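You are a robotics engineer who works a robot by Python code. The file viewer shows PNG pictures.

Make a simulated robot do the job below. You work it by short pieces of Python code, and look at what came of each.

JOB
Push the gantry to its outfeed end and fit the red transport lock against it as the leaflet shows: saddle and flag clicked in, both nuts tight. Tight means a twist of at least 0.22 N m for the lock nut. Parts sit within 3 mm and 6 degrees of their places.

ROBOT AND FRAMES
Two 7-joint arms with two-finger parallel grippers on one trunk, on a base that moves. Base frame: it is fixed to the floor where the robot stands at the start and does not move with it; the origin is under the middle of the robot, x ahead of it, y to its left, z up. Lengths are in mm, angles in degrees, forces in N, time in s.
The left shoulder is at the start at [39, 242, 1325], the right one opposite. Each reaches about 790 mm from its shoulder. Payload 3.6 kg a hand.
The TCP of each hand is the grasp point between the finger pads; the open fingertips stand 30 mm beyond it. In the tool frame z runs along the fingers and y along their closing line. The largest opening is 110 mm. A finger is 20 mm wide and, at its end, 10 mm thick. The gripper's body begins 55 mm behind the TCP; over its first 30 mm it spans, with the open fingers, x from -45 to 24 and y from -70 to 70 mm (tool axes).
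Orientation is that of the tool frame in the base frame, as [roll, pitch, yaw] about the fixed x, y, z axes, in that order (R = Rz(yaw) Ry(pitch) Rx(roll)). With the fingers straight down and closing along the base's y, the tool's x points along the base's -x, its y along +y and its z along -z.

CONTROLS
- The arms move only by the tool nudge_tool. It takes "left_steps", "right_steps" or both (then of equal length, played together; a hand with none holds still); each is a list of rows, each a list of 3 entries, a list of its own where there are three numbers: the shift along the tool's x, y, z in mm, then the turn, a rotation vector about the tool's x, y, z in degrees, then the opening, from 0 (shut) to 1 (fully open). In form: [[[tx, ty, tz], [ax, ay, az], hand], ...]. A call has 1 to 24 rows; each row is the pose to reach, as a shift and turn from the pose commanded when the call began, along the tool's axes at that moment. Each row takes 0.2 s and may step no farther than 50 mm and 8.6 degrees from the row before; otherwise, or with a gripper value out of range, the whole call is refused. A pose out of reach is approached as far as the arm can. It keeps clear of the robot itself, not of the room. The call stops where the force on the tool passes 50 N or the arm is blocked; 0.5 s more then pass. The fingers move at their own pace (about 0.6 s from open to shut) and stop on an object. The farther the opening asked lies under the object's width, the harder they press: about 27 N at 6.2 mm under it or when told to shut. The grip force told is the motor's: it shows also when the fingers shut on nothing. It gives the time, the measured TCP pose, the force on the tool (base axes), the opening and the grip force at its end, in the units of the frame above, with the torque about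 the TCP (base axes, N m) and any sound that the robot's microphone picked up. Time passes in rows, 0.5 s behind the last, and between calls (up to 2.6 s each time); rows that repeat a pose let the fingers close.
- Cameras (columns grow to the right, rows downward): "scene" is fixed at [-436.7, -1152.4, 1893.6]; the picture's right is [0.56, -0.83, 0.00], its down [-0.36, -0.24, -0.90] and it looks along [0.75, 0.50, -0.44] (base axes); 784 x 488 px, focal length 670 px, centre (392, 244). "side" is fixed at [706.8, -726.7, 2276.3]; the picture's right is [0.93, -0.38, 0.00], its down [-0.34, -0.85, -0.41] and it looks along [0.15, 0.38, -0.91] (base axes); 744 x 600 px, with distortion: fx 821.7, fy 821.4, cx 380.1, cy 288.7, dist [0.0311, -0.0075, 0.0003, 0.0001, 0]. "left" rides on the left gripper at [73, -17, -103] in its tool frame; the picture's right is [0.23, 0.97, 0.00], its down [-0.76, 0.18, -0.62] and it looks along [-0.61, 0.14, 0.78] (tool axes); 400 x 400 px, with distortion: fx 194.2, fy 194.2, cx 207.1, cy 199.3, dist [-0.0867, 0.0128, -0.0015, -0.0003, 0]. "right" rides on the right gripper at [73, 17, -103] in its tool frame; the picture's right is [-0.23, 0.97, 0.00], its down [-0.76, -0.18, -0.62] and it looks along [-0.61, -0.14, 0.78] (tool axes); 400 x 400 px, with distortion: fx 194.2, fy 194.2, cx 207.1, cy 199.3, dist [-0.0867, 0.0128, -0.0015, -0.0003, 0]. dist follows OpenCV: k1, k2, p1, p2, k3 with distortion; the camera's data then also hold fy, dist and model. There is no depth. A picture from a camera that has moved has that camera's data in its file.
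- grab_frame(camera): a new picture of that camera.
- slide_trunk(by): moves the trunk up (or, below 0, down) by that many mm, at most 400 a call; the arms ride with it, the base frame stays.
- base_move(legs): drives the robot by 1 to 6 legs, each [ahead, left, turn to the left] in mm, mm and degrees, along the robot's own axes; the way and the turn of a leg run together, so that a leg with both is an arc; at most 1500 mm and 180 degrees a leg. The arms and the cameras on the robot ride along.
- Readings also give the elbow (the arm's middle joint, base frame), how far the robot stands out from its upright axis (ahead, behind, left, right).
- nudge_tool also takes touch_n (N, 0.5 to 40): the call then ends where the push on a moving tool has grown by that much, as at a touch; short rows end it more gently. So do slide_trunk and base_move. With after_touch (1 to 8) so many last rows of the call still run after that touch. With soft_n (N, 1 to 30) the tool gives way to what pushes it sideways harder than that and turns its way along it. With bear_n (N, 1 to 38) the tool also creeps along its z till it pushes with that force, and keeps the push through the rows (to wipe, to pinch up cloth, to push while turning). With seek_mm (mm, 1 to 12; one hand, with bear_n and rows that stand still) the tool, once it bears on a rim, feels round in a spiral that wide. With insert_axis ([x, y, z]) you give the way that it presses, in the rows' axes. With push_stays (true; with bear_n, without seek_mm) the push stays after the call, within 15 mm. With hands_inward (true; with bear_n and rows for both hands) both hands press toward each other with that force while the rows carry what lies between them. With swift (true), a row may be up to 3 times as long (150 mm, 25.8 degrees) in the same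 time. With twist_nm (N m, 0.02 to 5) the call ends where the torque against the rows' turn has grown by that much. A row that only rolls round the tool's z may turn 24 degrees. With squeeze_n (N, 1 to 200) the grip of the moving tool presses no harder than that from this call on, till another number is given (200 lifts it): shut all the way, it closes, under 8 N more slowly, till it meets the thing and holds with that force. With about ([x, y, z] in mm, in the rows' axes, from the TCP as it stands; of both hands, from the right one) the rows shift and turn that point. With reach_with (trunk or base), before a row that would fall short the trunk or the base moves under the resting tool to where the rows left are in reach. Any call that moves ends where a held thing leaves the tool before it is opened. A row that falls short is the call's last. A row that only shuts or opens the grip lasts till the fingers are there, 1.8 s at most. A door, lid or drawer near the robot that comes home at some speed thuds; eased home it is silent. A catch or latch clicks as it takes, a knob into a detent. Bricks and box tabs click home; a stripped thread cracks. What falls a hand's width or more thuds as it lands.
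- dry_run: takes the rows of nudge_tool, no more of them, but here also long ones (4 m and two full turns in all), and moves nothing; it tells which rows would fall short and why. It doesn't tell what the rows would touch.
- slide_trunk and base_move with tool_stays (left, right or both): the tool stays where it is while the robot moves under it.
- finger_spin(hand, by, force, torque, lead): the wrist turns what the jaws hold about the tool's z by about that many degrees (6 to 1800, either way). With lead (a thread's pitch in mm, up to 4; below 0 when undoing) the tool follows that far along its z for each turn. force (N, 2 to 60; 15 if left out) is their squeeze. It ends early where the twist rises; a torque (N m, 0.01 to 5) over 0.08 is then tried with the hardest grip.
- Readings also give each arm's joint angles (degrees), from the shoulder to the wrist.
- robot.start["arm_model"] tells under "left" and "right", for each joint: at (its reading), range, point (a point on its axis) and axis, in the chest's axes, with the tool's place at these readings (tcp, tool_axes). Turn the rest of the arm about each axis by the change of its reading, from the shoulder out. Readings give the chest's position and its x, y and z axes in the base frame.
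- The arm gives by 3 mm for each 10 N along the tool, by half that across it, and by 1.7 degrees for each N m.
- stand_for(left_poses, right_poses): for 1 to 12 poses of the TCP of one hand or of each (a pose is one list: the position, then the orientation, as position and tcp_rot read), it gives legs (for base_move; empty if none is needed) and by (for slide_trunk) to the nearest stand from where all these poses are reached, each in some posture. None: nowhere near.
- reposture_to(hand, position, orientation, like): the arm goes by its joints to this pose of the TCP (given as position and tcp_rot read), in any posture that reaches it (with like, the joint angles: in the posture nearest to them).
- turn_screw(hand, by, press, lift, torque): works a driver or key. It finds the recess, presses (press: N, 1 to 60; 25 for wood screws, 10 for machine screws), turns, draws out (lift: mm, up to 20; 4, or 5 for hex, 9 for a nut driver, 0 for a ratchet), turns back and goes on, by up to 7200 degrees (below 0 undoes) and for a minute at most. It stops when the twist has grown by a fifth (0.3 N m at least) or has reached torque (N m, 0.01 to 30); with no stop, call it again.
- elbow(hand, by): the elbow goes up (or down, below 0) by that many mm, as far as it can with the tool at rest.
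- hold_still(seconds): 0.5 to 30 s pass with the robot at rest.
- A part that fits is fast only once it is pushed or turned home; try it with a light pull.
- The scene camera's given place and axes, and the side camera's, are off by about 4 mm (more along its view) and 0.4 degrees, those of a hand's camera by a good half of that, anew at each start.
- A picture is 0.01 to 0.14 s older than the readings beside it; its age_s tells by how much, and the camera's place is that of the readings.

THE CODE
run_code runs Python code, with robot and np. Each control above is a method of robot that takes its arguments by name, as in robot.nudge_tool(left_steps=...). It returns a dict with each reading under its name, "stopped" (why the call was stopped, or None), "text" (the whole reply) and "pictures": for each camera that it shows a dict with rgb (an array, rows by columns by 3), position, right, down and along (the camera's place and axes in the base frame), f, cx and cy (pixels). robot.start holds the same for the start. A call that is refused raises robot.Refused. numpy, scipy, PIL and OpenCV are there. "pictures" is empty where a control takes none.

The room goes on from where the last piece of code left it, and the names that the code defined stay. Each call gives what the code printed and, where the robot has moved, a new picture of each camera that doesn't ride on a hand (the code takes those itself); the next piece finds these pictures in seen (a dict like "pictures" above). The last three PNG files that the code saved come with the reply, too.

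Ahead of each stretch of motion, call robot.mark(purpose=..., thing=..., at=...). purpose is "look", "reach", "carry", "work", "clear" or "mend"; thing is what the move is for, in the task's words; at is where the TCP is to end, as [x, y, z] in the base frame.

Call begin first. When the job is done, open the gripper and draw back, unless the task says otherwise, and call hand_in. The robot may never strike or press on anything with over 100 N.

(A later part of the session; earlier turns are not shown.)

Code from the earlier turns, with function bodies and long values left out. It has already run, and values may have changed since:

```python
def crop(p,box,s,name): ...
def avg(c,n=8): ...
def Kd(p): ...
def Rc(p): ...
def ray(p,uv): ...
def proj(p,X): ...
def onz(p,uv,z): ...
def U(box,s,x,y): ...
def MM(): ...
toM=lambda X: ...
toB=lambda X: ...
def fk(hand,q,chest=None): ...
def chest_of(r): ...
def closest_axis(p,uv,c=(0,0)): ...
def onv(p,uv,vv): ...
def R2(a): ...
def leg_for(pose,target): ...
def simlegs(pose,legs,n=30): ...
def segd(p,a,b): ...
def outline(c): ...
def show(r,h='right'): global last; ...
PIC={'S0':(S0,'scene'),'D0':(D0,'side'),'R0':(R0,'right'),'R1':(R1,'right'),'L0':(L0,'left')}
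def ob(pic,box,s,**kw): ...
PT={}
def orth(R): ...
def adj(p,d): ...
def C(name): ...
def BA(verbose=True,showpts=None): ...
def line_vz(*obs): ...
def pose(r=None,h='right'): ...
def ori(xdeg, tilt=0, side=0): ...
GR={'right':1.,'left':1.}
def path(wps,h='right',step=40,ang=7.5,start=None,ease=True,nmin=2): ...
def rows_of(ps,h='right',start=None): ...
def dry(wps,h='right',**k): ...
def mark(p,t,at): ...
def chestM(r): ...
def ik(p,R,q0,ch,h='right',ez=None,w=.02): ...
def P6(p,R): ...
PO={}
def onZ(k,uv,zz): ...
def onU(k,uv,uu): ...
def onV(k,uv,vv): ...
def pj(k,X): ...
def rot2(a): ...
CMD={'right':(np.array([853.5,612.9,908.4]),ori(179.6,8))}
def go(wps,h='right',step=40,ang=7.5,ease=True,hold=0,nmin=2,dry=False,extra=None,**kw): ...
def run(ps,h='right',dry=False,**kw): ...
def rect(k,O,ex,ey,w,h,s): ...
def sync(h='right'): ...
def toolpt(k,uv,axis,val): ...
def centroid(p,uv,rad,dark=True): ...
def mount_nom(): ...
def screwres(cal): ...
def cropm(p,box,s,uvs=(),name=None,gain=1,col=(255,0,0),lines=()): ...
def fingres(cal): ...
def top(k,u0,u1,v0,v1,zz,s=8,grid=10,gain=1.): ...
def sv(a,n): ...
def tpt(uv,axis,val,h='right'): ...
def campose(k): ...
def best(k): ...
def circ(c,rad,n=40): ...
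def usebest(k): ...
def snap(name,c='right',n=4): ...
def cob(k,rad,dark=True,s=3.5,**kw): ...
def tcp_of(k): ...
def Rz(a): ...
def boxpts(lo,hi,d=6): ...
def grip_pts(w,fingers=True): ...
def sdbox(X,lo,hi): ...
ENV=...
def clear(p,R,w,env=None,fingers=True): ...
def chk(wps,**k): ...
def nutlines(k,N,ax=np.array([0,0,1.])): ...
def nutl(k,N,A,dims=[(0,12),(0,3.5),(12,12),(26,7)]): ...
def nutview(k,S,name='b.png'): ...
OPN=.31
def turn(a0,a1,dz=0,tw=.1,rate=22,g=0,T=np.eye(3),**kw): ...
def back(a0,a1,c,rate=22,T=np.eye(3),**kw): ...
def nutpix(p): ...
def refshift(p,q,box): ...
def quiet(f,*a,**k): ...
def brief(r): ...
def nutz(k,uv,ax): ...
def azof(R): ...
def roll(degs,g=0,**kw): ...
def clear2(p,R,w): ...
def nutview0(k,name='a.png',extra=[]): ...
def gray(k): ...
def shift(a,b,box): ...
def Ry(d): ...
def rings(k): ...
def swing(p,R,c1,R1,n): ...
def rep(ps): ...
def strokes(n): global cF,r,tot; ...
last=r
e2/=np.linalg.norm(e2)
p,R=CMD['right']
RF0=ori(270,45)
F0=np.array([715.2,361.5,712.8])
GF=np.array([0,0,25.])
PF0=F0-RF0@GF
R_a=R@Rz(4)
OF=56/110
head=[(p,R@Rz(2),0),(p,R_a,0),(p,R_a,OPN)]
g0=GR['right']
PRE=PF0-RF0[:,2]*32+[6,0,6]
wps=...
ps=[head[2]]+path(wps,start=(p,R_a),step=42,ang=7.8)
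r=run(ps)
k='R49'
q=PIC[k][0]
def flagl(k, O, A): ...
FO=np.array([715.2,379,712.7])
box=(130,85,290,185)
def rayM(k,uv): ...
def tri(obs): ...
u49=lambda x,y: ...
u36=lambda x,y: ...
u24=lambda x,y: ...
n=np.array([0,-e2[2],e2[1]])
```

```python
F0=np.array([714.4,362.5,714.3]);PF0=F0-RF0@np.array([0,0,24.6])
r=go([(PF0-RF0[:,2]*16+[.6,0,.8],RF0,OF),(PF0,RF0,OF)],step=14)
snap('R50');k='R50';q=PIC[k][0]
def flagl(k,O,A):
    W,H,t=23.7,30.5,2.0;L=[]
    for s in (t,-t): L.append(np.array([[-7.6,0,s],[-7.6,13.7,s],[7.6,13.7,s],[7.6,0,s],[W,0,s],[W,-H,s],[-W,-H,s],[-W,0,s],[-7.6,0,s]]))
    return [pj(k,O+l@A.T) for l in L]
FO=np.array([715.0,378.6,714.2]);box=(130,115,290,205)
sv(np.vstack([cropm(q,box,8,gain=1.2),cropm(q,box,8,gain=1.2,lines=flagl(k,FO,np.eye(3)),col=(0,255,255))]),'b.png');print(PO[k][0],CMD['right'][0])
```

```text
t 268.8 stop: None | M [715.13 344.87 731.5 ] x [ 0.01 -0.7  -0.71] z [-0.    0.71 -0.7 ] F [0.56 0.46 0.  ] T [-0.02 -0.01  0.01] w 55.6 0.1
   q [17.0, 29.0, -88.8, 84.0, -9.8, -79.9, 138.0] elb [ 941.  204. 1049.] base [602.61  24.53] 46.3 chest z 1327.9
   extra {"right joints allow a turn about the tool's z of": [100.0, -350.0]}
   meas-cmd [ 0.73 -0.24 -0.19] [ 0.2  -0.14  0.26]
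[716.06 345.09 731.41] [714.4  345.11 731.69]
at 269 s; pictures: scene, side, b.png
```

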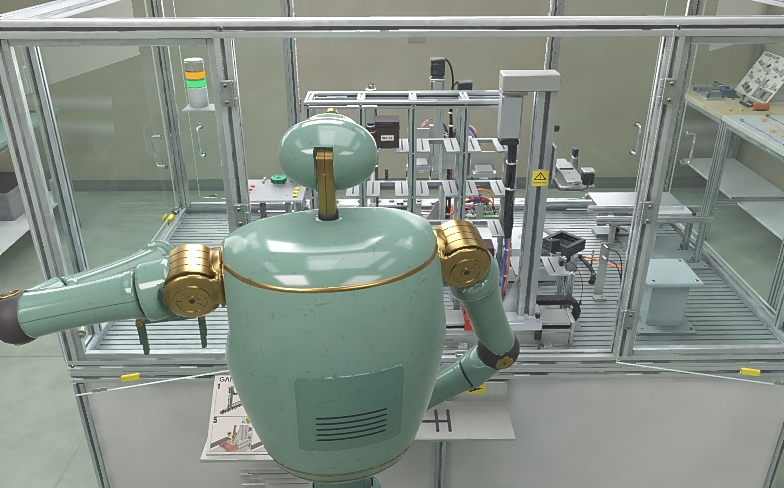

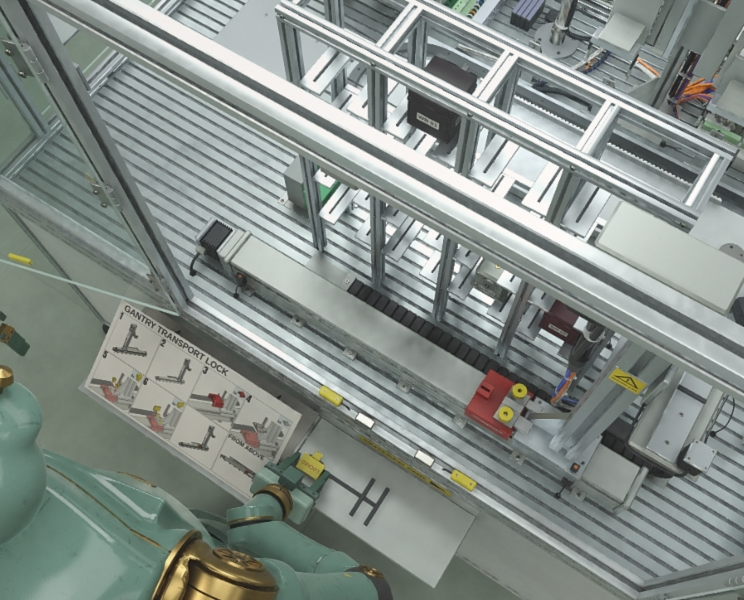

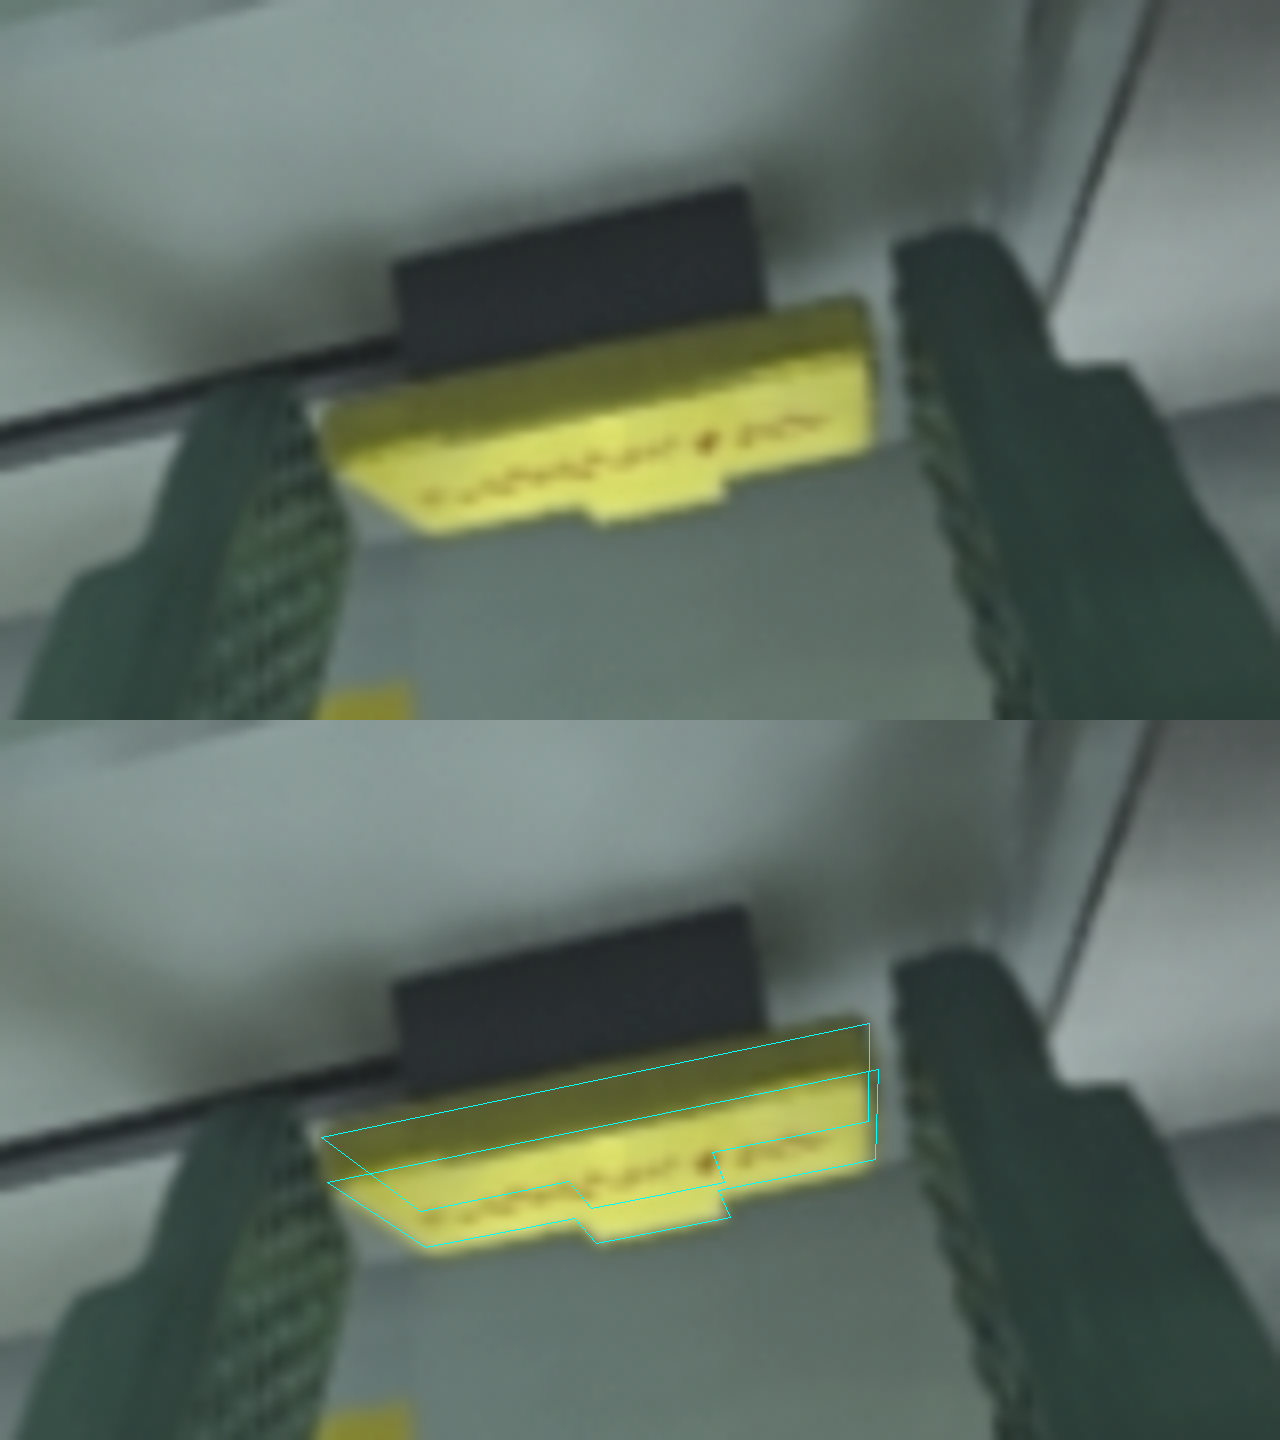

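```python
p=CMD['right'][0]+[-.8,0,0]
r=run([(p,RF0,OF),(p,RF0,0)],squeeze_n=6)
snap('R51');k='R51';q=PIC[k][0]
P,R=PO[k];FO=np.array([P[0],378.6,714.2])
sv(np.vstack([cropm(q,box,8,gain=1.2),cropm(q,box,8,gain=1.2,lines=flagl(k,FO,np.eye(3)),col=(0,255,255))]),'b.png');print(PO[k][0],CMD['right'][0])
FT=R.T@(FO-P);FA=RF0.T.copy();print(FT)
RF1=RF0@Rz(-180);print(RF1@FA)
SL=toM(PT['slt']);print(SL)
PF1=SL-RF1@FT;HOV=PF1+[0,0,13.7+14];print(PF1,HOV)
pos=path([(p+[1,-5,16],RF0,0),((735,332,800),RF0,0),((790,385,905),RF0,0),((870,490,975),RF0,0),(HOV+[-8,-25,14],RF0,0),(HOV,RF0,0)],start=(p,RF0),step=26)
n=len(pos);print(n)
t=np.clip((np.arange(1,n+1)-2)/(n-4),0,1);s=.5*t+.5*t*t*(3-2*t)
carry=[(p,RF0,0)]+[(a[0],RF0@Rz(-180*x),0) for a,x in zip(pos,s)]
fp_=FT+boxpts((-24,-31,-2.5),(24,14,2.5))@FA.T
q=last['right_joint angles']
for P,Q,g in carry:
    X=P+fp_@Q.T;q,e,J=ik(P,Q,q,chestM(last))
    print(P.round(),clear(P,Q,47),round(min(sdbox(X,*b).min() for b in ENV.values())),q.round(),round(e,2))
d=run(carry+[(PF1,RF1,0)],dry=True)
```

```text
t 269.8 stop: None | M [713.07 345.94 732.4 ] x [ 0.   -0.71 -0.71] z [-0.    0.71 -0.71] F [ 0.61 -0.18  1.2 ] T [-0.02 -0.01  0.01] w 47.4 8.0
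   q [17.0, 28.8, -88.6, 84.0, -9.6, -80.0, 137.8] elb [ 939.  203. 1048.] base [602.61  24.53] 46.3 chest z 1327.9
   extra {"right joints allow a turn about the tool's z of": [100.0, -350.0]}
   meas-cmd [-0.53  0.83  0.71] [ 0.1  -0.14  0.16]
[713.61 345.57 731.92] [713.6  345.11 731.69]
[-10.75  -0.07  35.91]
[[-1.  0. -0.]
 [ 0.  0. -1.]
 [-0. -1. -0.]]
[925.67 610.59 907.36]
[925.74 592.8  940.35] [925.74 592.8  968.05]
20
[714. 345. 732.] (np.float64(5.1), 'leaf') 14 [ 17.  29. -89.  83. -10. -79. 138.] 0.0
[714. 341. 744.] (np.float64(5.7), 'leaf') 26 [ 17.  30. -88.  87.  -9. -82. 137.] 0.0
[720. 336. 768.] (np.float64(11.7), 'leaf') 50 [ 16.  33. -87.  95.  -7. -86. 136.] 0.0
[730. 332. 790.] (np.float64(25.9), 'leaf') 70 [ 16.  37. -88. 102.  -4. -90. 130.] 0.0
[741. 333. 813.] (np.float64(38.8), 'leaf') 72 [ 18.  41. -89. 108.  -1. -93. 122.] 0.0
[751. 340. 835.] (np.float64(54.0), 'leaf') 62 [ 21.  45. -91. 113.   2. -95. 112.] 0.0
[761. 350. 856.] (np.float64(62.4), 'magL') 49 [ 26.  48. -94. 118.   5. -97. 102.] 0.0
[771. 362. 876.] (np.float64(53.9), 'magL') 38 [ 31.  51. -96. 122.   9. -97.  90.] 0.0
[782. 376. 894.] (np.float64(54.9), 'magL') 37 [ 36.  54. -99. 125.  11. -97.  77.] 0.0
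[794. 390. 910.] (np.float64(60.6), 'magL') 39 [  42.   58. -102.  127.   14.  -95.   63.] 0.0
[807. 405. 926.] (np.float64(57.3), 'magL') 39 [  48.   61. -105.  129.   15.  -92.   48.] 0.0
[820. 421. 940.] (np.float64(61.4), 'magL') 43 [  54.   64. -108.  129.   17.  -88.   32.] 0.0
[833. 439. 953.] (np.float64(67.7), 'magR') 56 [  60.   67. -111.  129.   18.  -83.   15.] 0.0
[847. 457. 964.] (np.float64(71.5), 'magR') 66 [  65.   70. -113.  128.   19.  -78.   -1.] 0.0
[861. 477. 972.] (np.float64(79.9), 'magR') 69 [  70.   71. -115.  126.   20.  -73.  -17.] 0.0
[875. 497. 976.] (np.float64(92.0), 'magR') 80 [  74.   73. -117.  123.   21.  -67.  -32.] 0.0
[889. 518. 979.] (np.float64(101.6), 'yelR') 94 [  78.   73. -119.  120.   22.  -61.  -46.] 0.0
[903. 539. 981.] (np.float64(115.6), 'yelR') 106 [  82.   73. -120.  115.   23.  -56.  -58.] 0.0
[915. 561. 982.] (np.float64(130.7), 'yelR') 123 [  84.   72. -122.  110.   24.  -51.  -68.] 0.0
[923. 583. 975.] (np.float64(127.3), 'yelR') 137 [  84.   70. -122.  104.   24.  -46.  -70.] 0.0
[926. 593. 968.] (np.float64(123.1), 'yelR') 140 [  84.   68. -122.  101.   24.  -44.  -69.] 0.0
22 rows: every row is in reach
at 270 s; pictures: scene, side, b.png
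```

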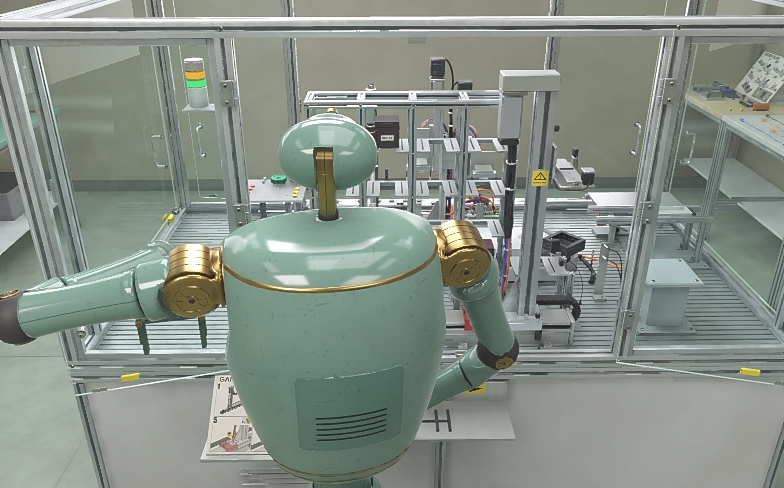

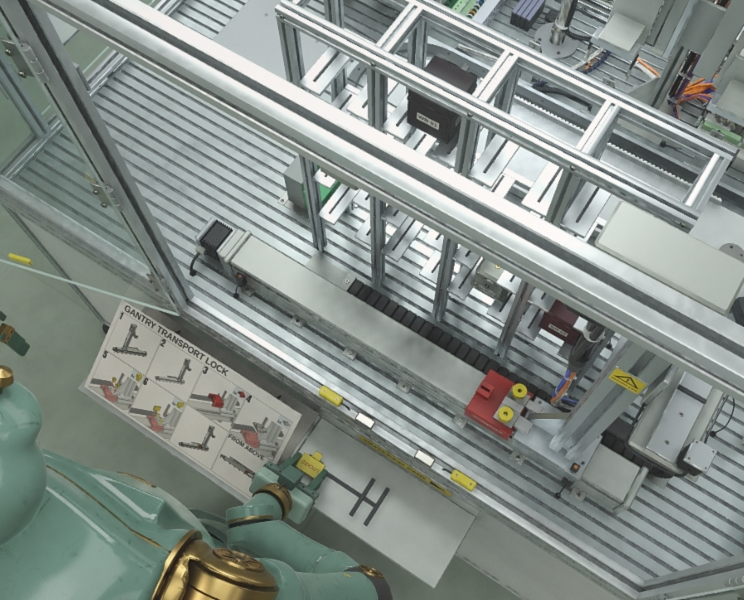

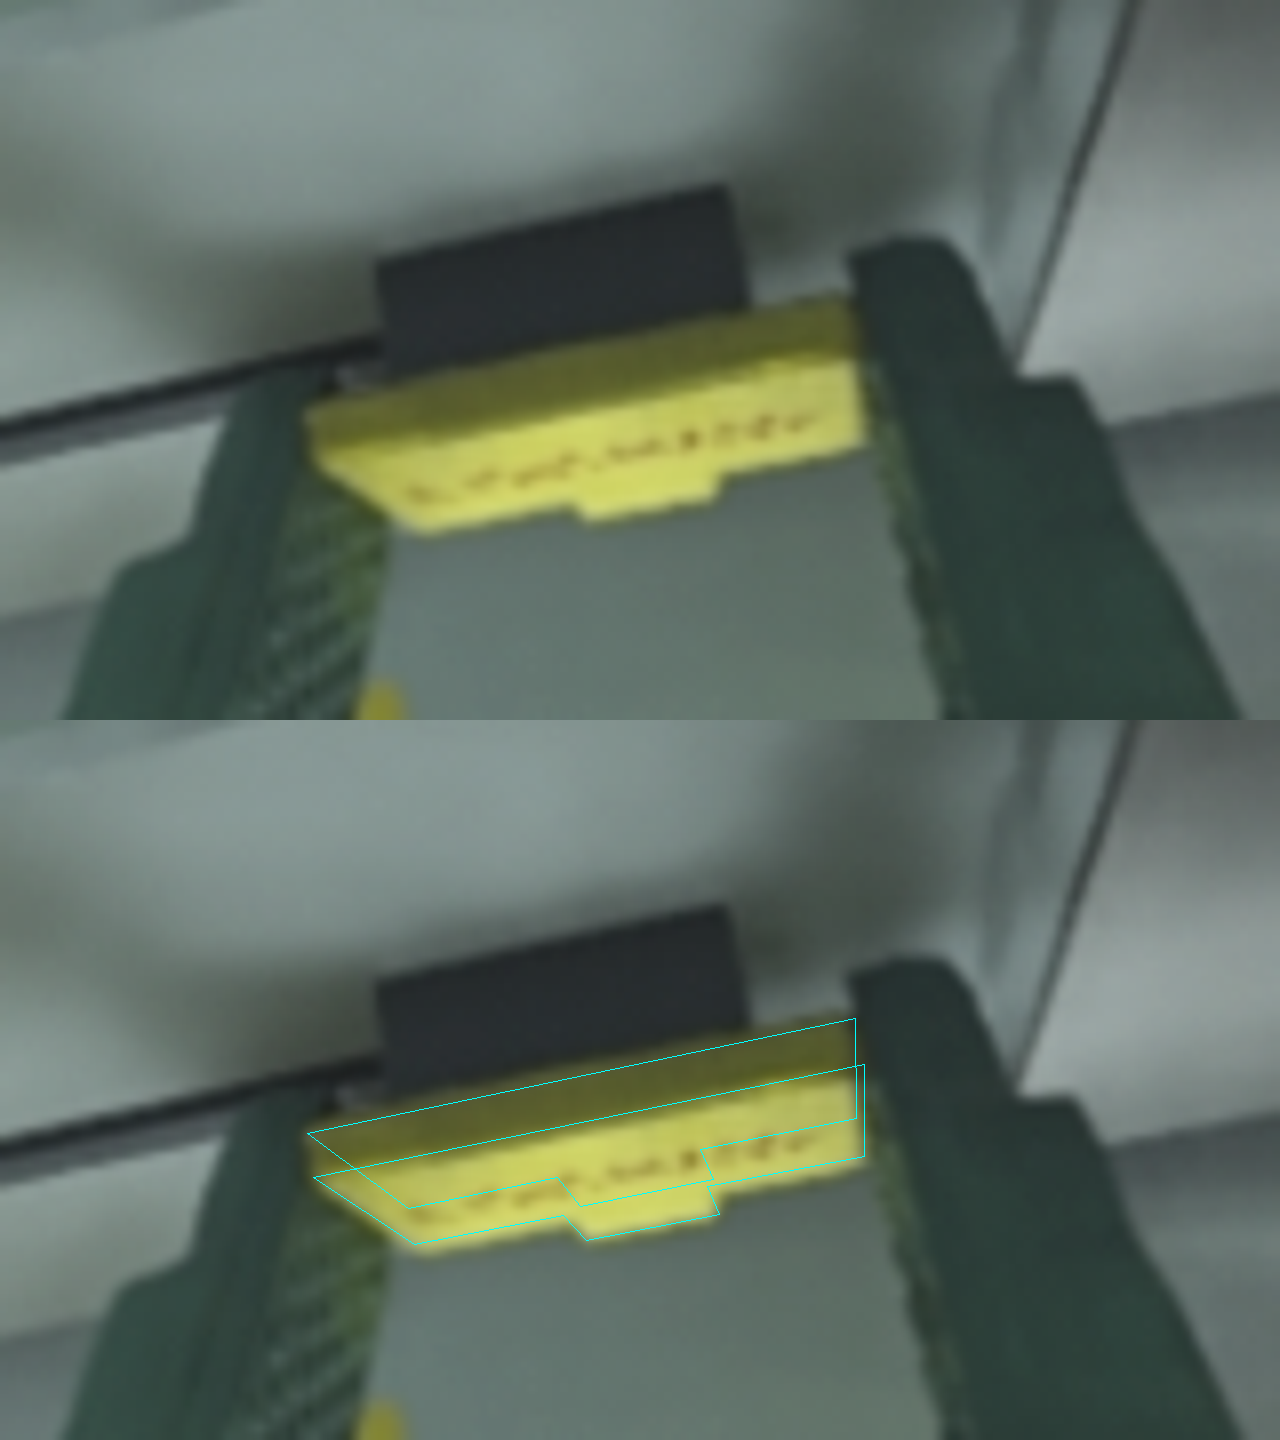

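```python
mark('carry','flag to the slot in the saddle',PF1)
r=run(carry,squeeze_n=200)
snap('R52');k='R52'
def flagl(k,O,A):
    W,H=23.7,30.5;L=[]
    for s in (2.8,-2.8): L.append(np.array([[W,0,s],[W,-H,s],[-W,-H,s],[-W,0,s],[W,0,s]]))
    for s in (1.9,): L.append(np.array([[-7.6,0,s],[-7.6,13.7,s],[7.6,13.7,s],[7.6,0,s]]))
    return [pj(k,O+l@A.T) for l in L]
def rectl(k,c,a,b): return pj(k,c+np.array([[a,b,0],[-a,b,0],[-a,-b,0],[a,-b,0],[a,b,0]]))
def flagview(k,box=(150,135,270,215),s=10):
    P,R=PO[k];q=PIC[k][0]
    sv(np.vstack([cropm(q,box,s,gain=1.2),cropm(q,box,s,gain=1.2,lines=flagl(k,P+R@FT,R@FA)+[rectl(k,SL,8.25,2.3),rectl(k,SL,12,12)],col=(0,255,255))]),'b.png')
    print('tcp',P,'cmd',CMD['right'][0],'tab tip',P+R@(FT+FA[:,1]*13.7),'slot',SL)
flagview(k)
sv(cropm(PIC[k][0],(0,0,400,400),3,gain=1.1),'a.png')
```

```text
Traceback (most recent call last):
  File "code102", line 2, in <module>
    r=run(carry,squeeze_n=200)
  File "code23", line 11, in run
    r=robot.nudge_tool(**{h+'_steps':rows},**kw);GR[h]=rows[-1][2];show(r,h)
Refused: row 6 steps farther than a row can; nothing moved
at 270 s; pictures: scene, side
```

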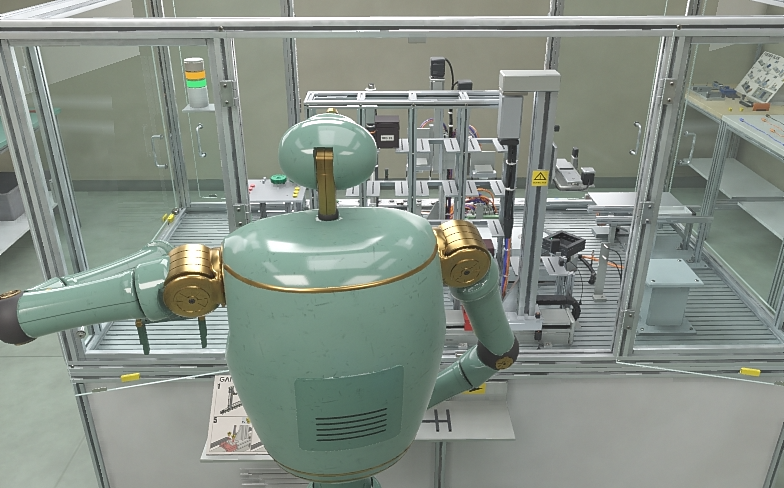

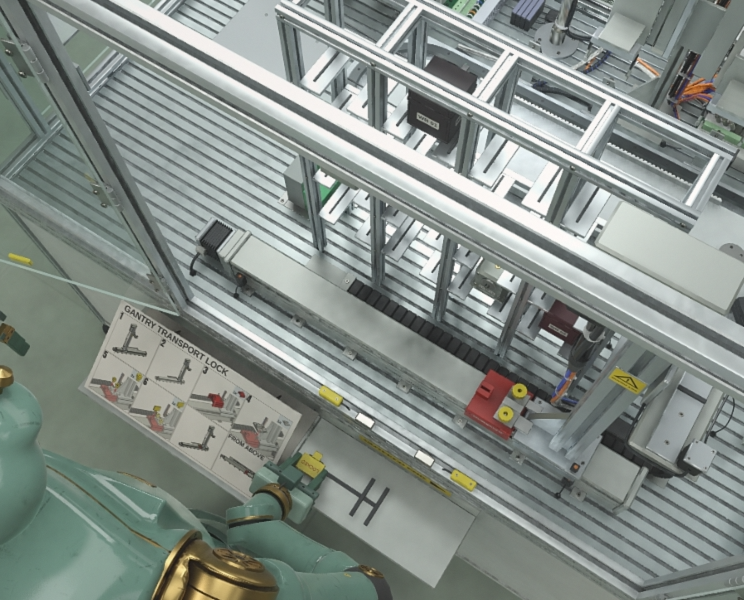

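```python
p=CMD['right'][0]
for stp in np.arange(26,18,-.25):
    pos=path([(p+[1,-5,16],RF0,0),((735,332,800),RF0,0),((790,385,905),RF0,0),((870,490,975),RF0,0),(HOV+[-8,-25,14],RF0,0),(HOV,RF0,0)],start=(p,RF0),step=stp)
    if len(pos)==23: break
da=np.r_[0,4,[8.5]*20,6];ang=np.cumsum(da);print(len(pos),ang[-1])
carry=[(p,RF0,0)]+[(a[0],RF0@Rz(-x),0) for a,x in zip(pos,ang)]
cl=[clear(P,Q,47)[0] for P,Q,g in carry];cf=[round(min(sdbox(P+fp_@Q.T,*b).min() for b in ENV.values())) for P,Q,g in carry];print(np.array(cl),cf)
assert min(cl)>4.5
def flagl(k,O,A):
    W,H=23.7,30.5;L=[]
    for s in (2.8,-2.8): L.append(np.array([[W,0,s],[W,-H,s],[-W,-H,s],[-W,0,s],[W,0,s]]))
    for s in (1.9,): L.append(np.array([[-7.6,0,s],[-7.6,13.7,s],[7.6,13.7,s],[7.6,0,s]]))
    return [pj(k,O+l@A.T) for l in L]
def rectl(k,c,a,b): return pj(k,c+np.array([[a,b,0],[-a,b,0],[-a,-b,0],[a,-b,0],[a,b,0]]))
def flagview(k,box=(150,135,270,215),s=10):
    P,R=PO[k];q=PIC[k][0]
    sv(np.vstack([cropm(q,box,s,gain=1.2),cropm(q,box,s,gain=1.2,lines=flagl(k,P+R@FT,R@FA)+[rectl(k,SL,8.25,2.3),rectl(k,SL,12,12)],col=(0,255,255))]),'b.png')
    print('tcp',P,'cmd',CMD['right'][0],'tab tip',P+R@(FT+FA[:,1]*13.7),'slot',SL)
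d=run(carry,dry=True);assert 'every row' in d['text']
mark('carry','flag to the slot in the saddle',PF1)
r=run(carry,squeeze_n=200)
snap('R52');k='R52';flagview(k)
sv(cropm(PIC[k][0],(0,0,400,400),3,gain=1.1),'a.png')
```

```text
23 180.0
[  5.1   5.6   9.   21.7  31.7  45.   58.8  59.3  53.5  54.5  58.1  58.3  57.3  61.7  67.8  72.6  75.9  82.5  92.8 100.2 112.4 129.5 125.7 123.1] [14, 24, 44, 61, 72, 67, 58, 47, 38, 37, 39, 39, 39, 45, 59, 67, 70, 76, 85, 95, 108, 122, 135, 140]
24 rows: every row is in reach
t 275.1 stop: None | M [923.36 593.19 968.7 ] x [-0.    0.71  0.71] z [ 0.    0.71 -0.71] F [-0.5  -0.02 -0.6 ] T [ 0.01 -0.02 -0.02] w 46.7 26.5
   q [84.6, 67.8, -123.5, 101.8, 23.5, -44.5, -68.5] elb [1078.  298. 1291.] base [602.61  24.53] 46.3 chest z 1327.1
   extra {"right joints allow a turn about the tool's z of": [360.0, -120.0]}
   meas-cmd [-2.39  0.39  0.65] [ 0.1  -0.14  0.06]
tcp [923.87 592.78 968.54] cmd [925.74 592.8  968.05] tab tip [923.94 610.64 921.88] slot [925.67 610.59 907.36]
at 275 s; pictures: scene, side, b.png, a.png
```

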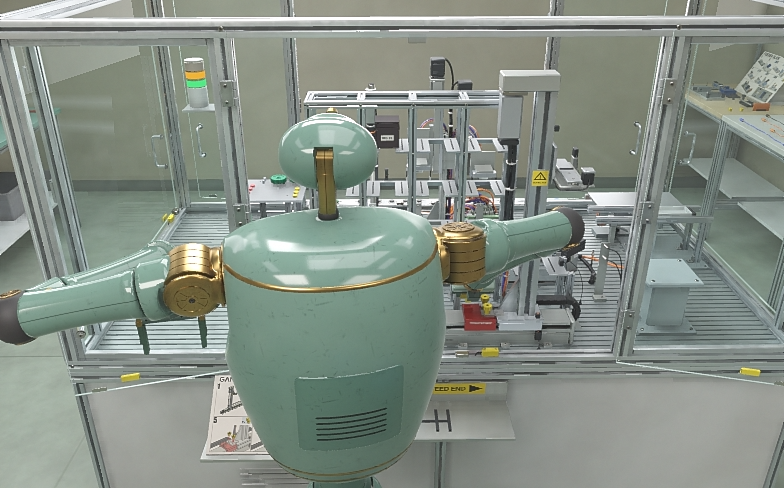

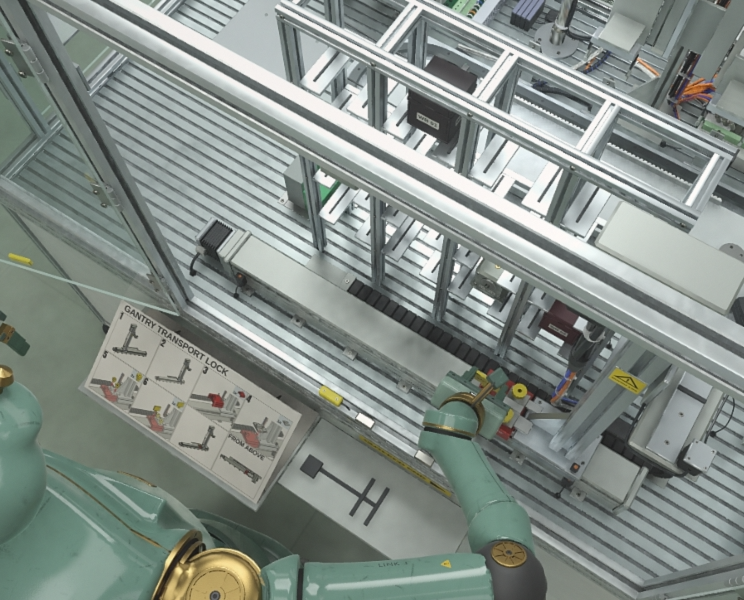

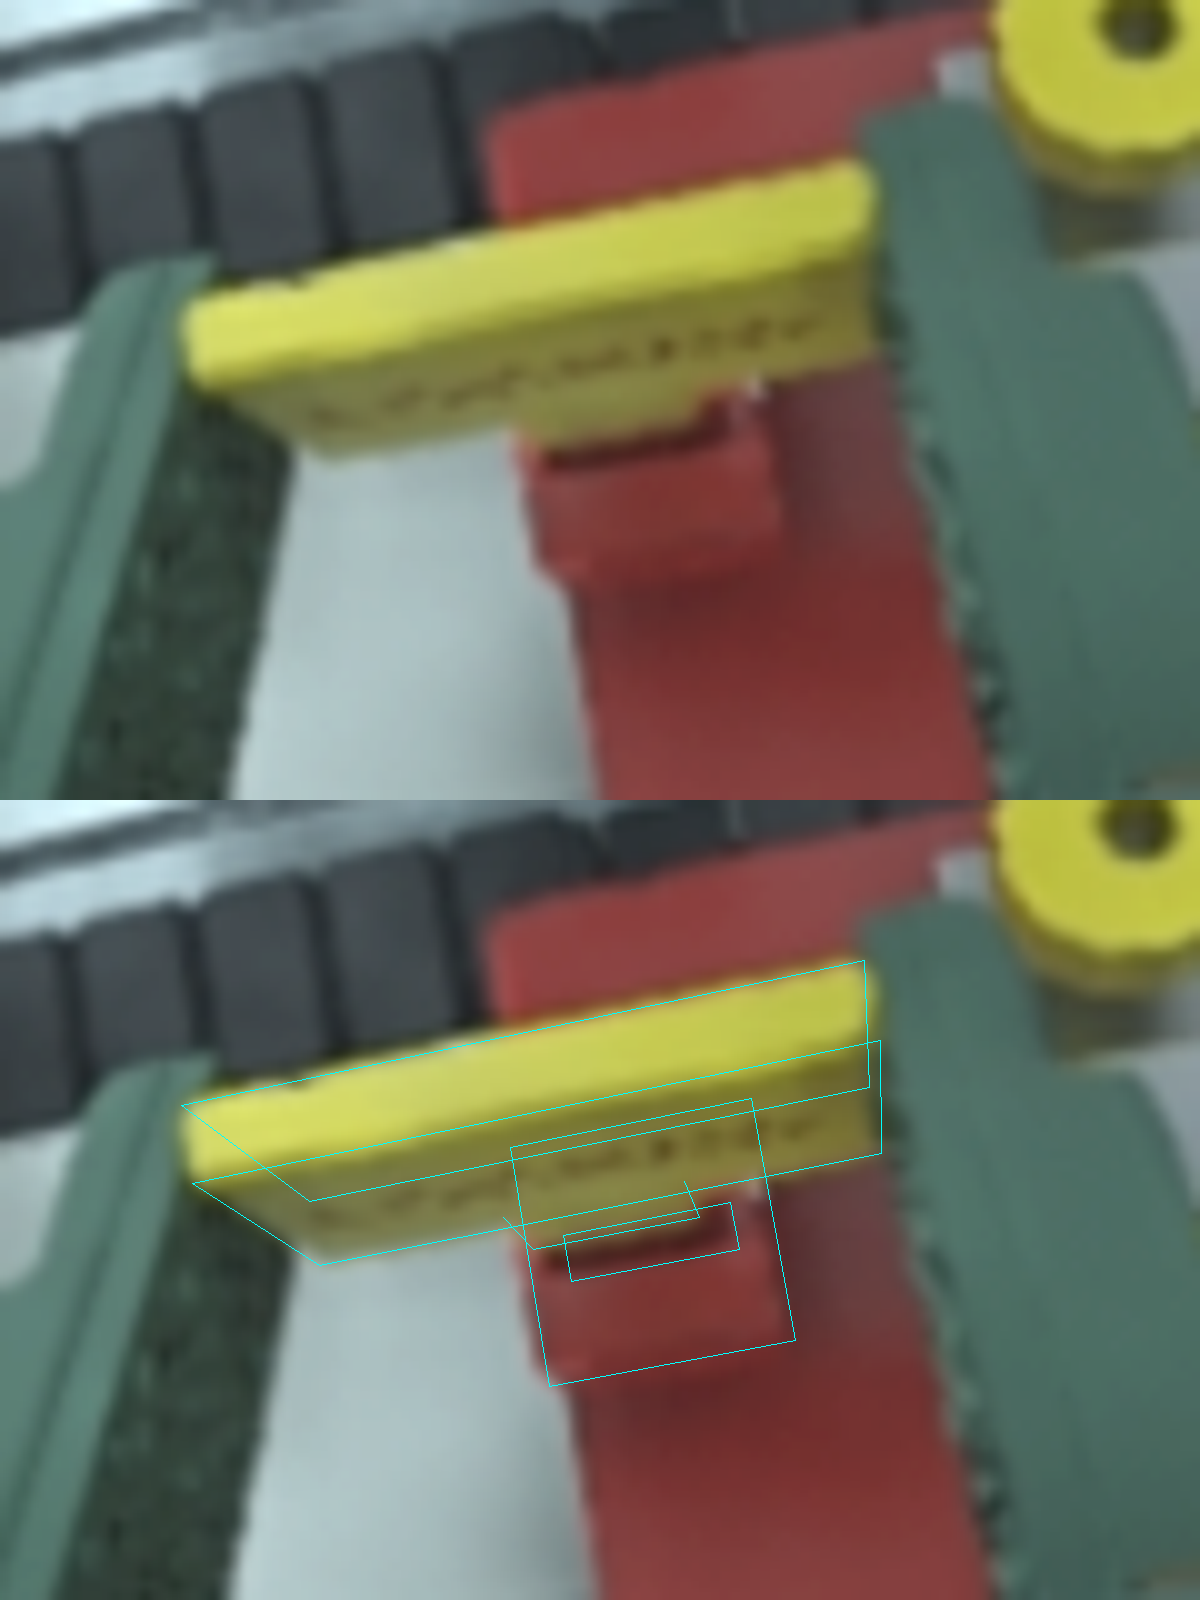

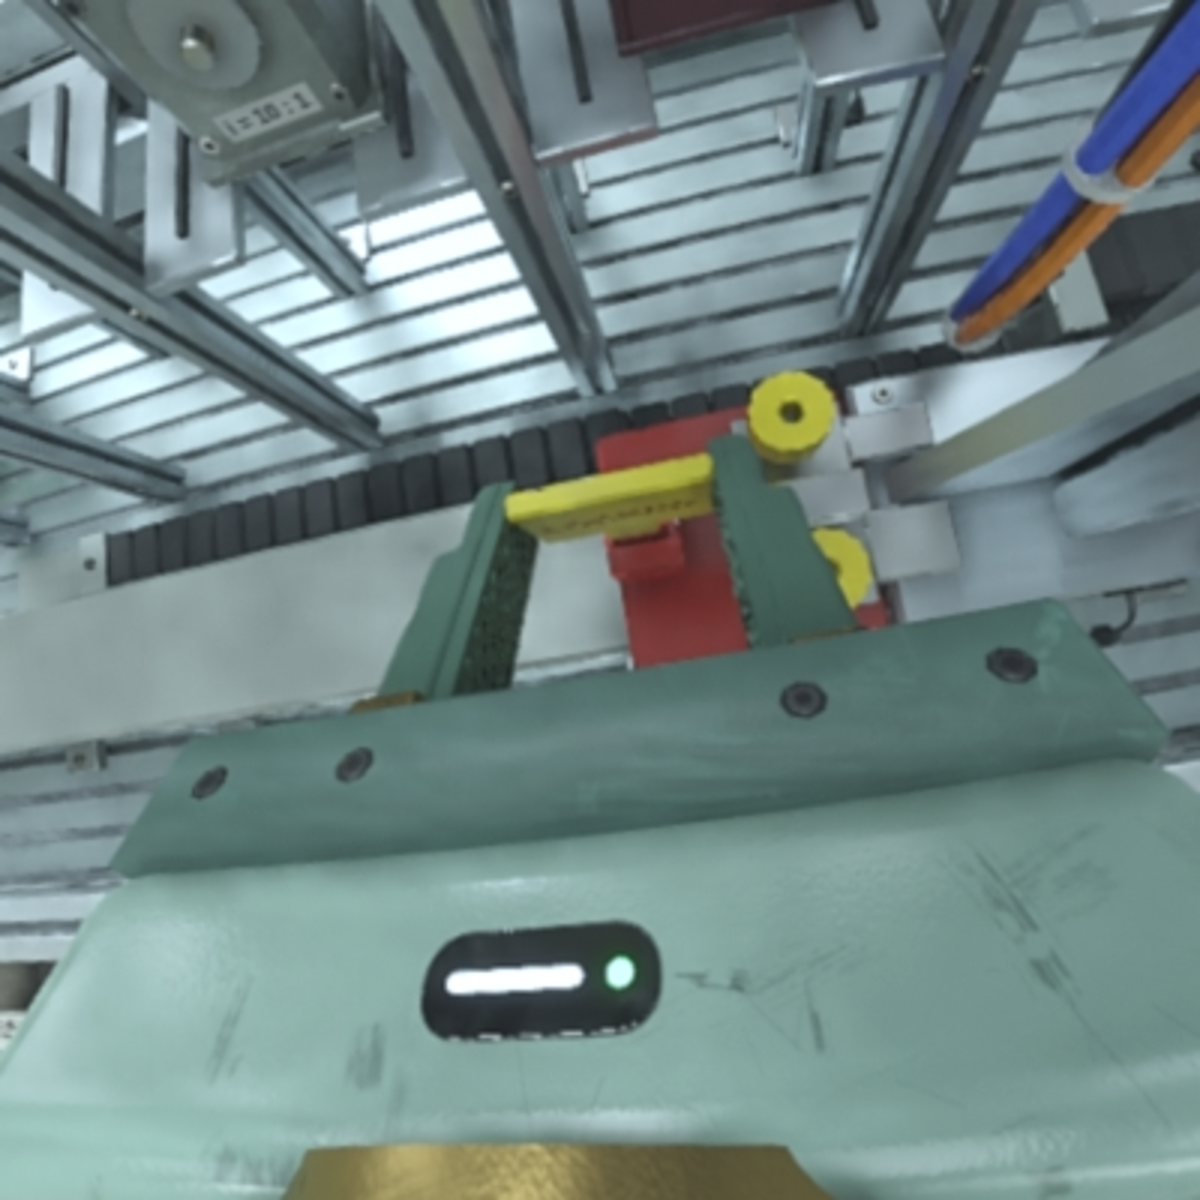

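```python
p=CMD['right'][0]
r=run([(p+[.2,.5,-6],RF1,0),(p+[.2,.6,-11.5],RF1,0)])
snap('R53');flagview('R53',box=(185,158,240,200),s=18)
```

```text
t 275.8 stop: None | M [925.05 593.35 958.1 ] x [-0.    0.71  0.71] z [-0.    0.71 -0.71] F [ 0.24 -0.53 -1.3 ] T [-0.01 -0.02  0.  ] w 46.7 26.0
   q [82.5, 66.8, -122.9, 100.2, 21.3, -43.9, -66.4] elb [1078.  306. 1283.] base [602.61  24.53] 46.3 chest z 1327.1
   extra {"right joints allow a turn about the tool's z of": [360.0, -120.0]}
   meas-cmd [-0.89 -0.05  1.55] [0.1 0.  0.1]
tcp [925.09 593.2  957.68] cmd [925.94 593.4  956.55] tab tip [925.04 611.08 911.02] slot [925.67 610.59 907.36]
at 276 s; pictures: scene, side, b.png
```

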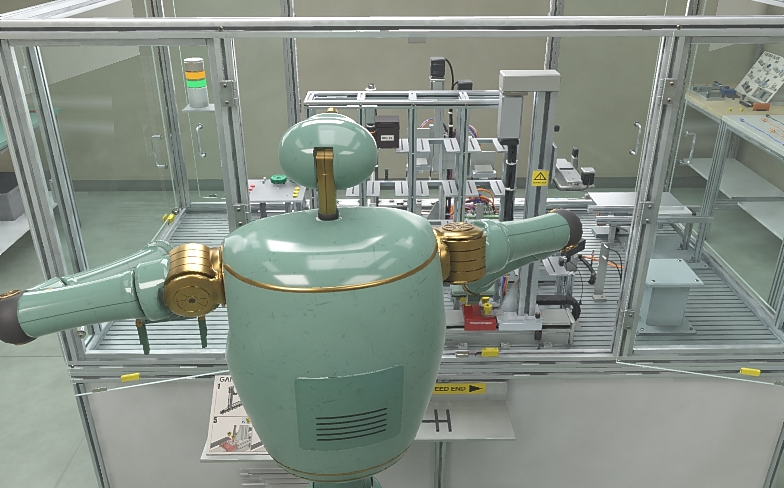

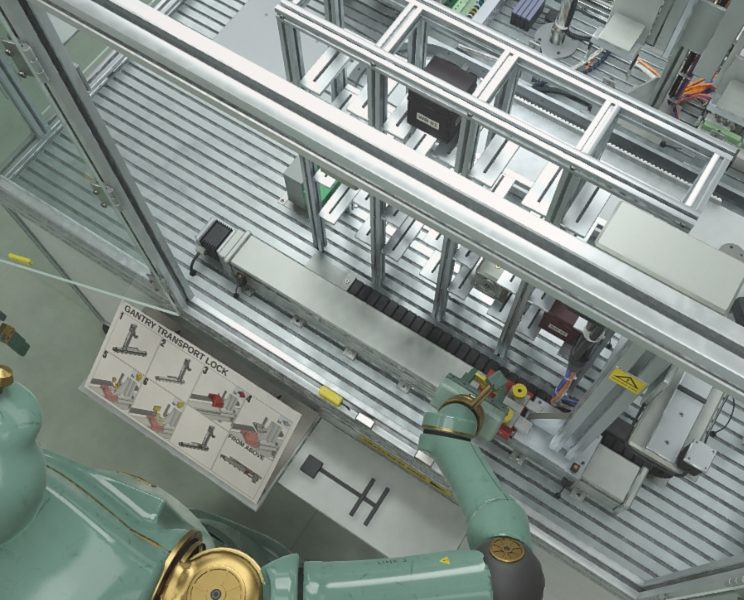

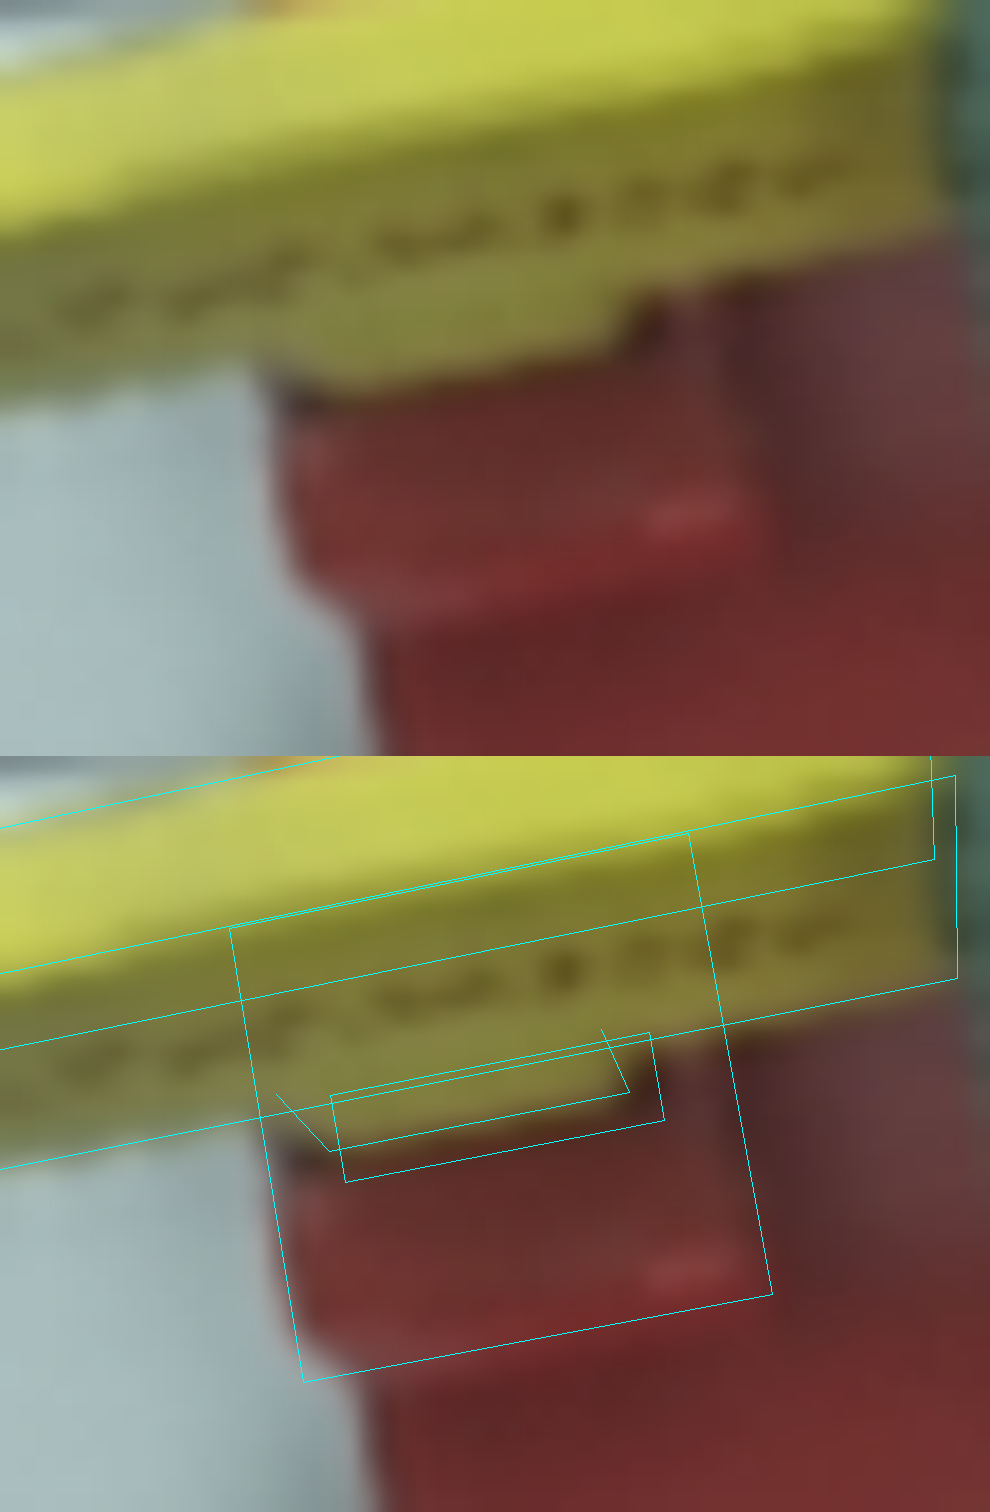

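```python
p=CMD['right'][0]+[-.35,.15,0]
mark('work','flag, pressing it into the slot',PF1)
r=run([(p+[0,0,-z],RF1,0) for z in (2,4,6,8.5,11,13.5,15.5,17)],touch_n=5)
snap('R54');flagview('R54',box=(185,158,240,200),s=18)
```

```text
t 278.0 stop: stopped in row 8 (right hand): the force on the tool changed by as much as was asked; the commanded pose now lies on the row's line, as far along as the tool got | M [925.44 593.2  944.6 ] x [-0.01  0.71  0.71] z [-0.    0.71 -0.71] F [ 1.66 -0.42  1.7 ] T [ 0.02  0.01 -0.02] w 46.7 26.6
   q [79.9, 65.4, -122.2, 97.8, 18.5, -42.3, -64.7] elb [1070.  305. 1275.] base [602.61  24.53] 46.4 chest z 1327.1
   extra {"right joints allow a turn about the tool's z of": [360.0, -120.0], 'heard': 'snap', 'stopped in row 8 (right hand)': "the force on the tool changed by as much as was asked; the commanded pose now lies on the row's line, as far along as the tool got"}
   meas-cmd [-0.16 -0.35 -0.01] [ 0.   -0.07  0.33]
tcp [925.43 593.27 944.17] cmd [925.59 593.55 944.61] tab tip [925.28 611.07 897.48] slot [925.67 610.59 907.36]
at 278 s; pictures: scene, side, b.png
```

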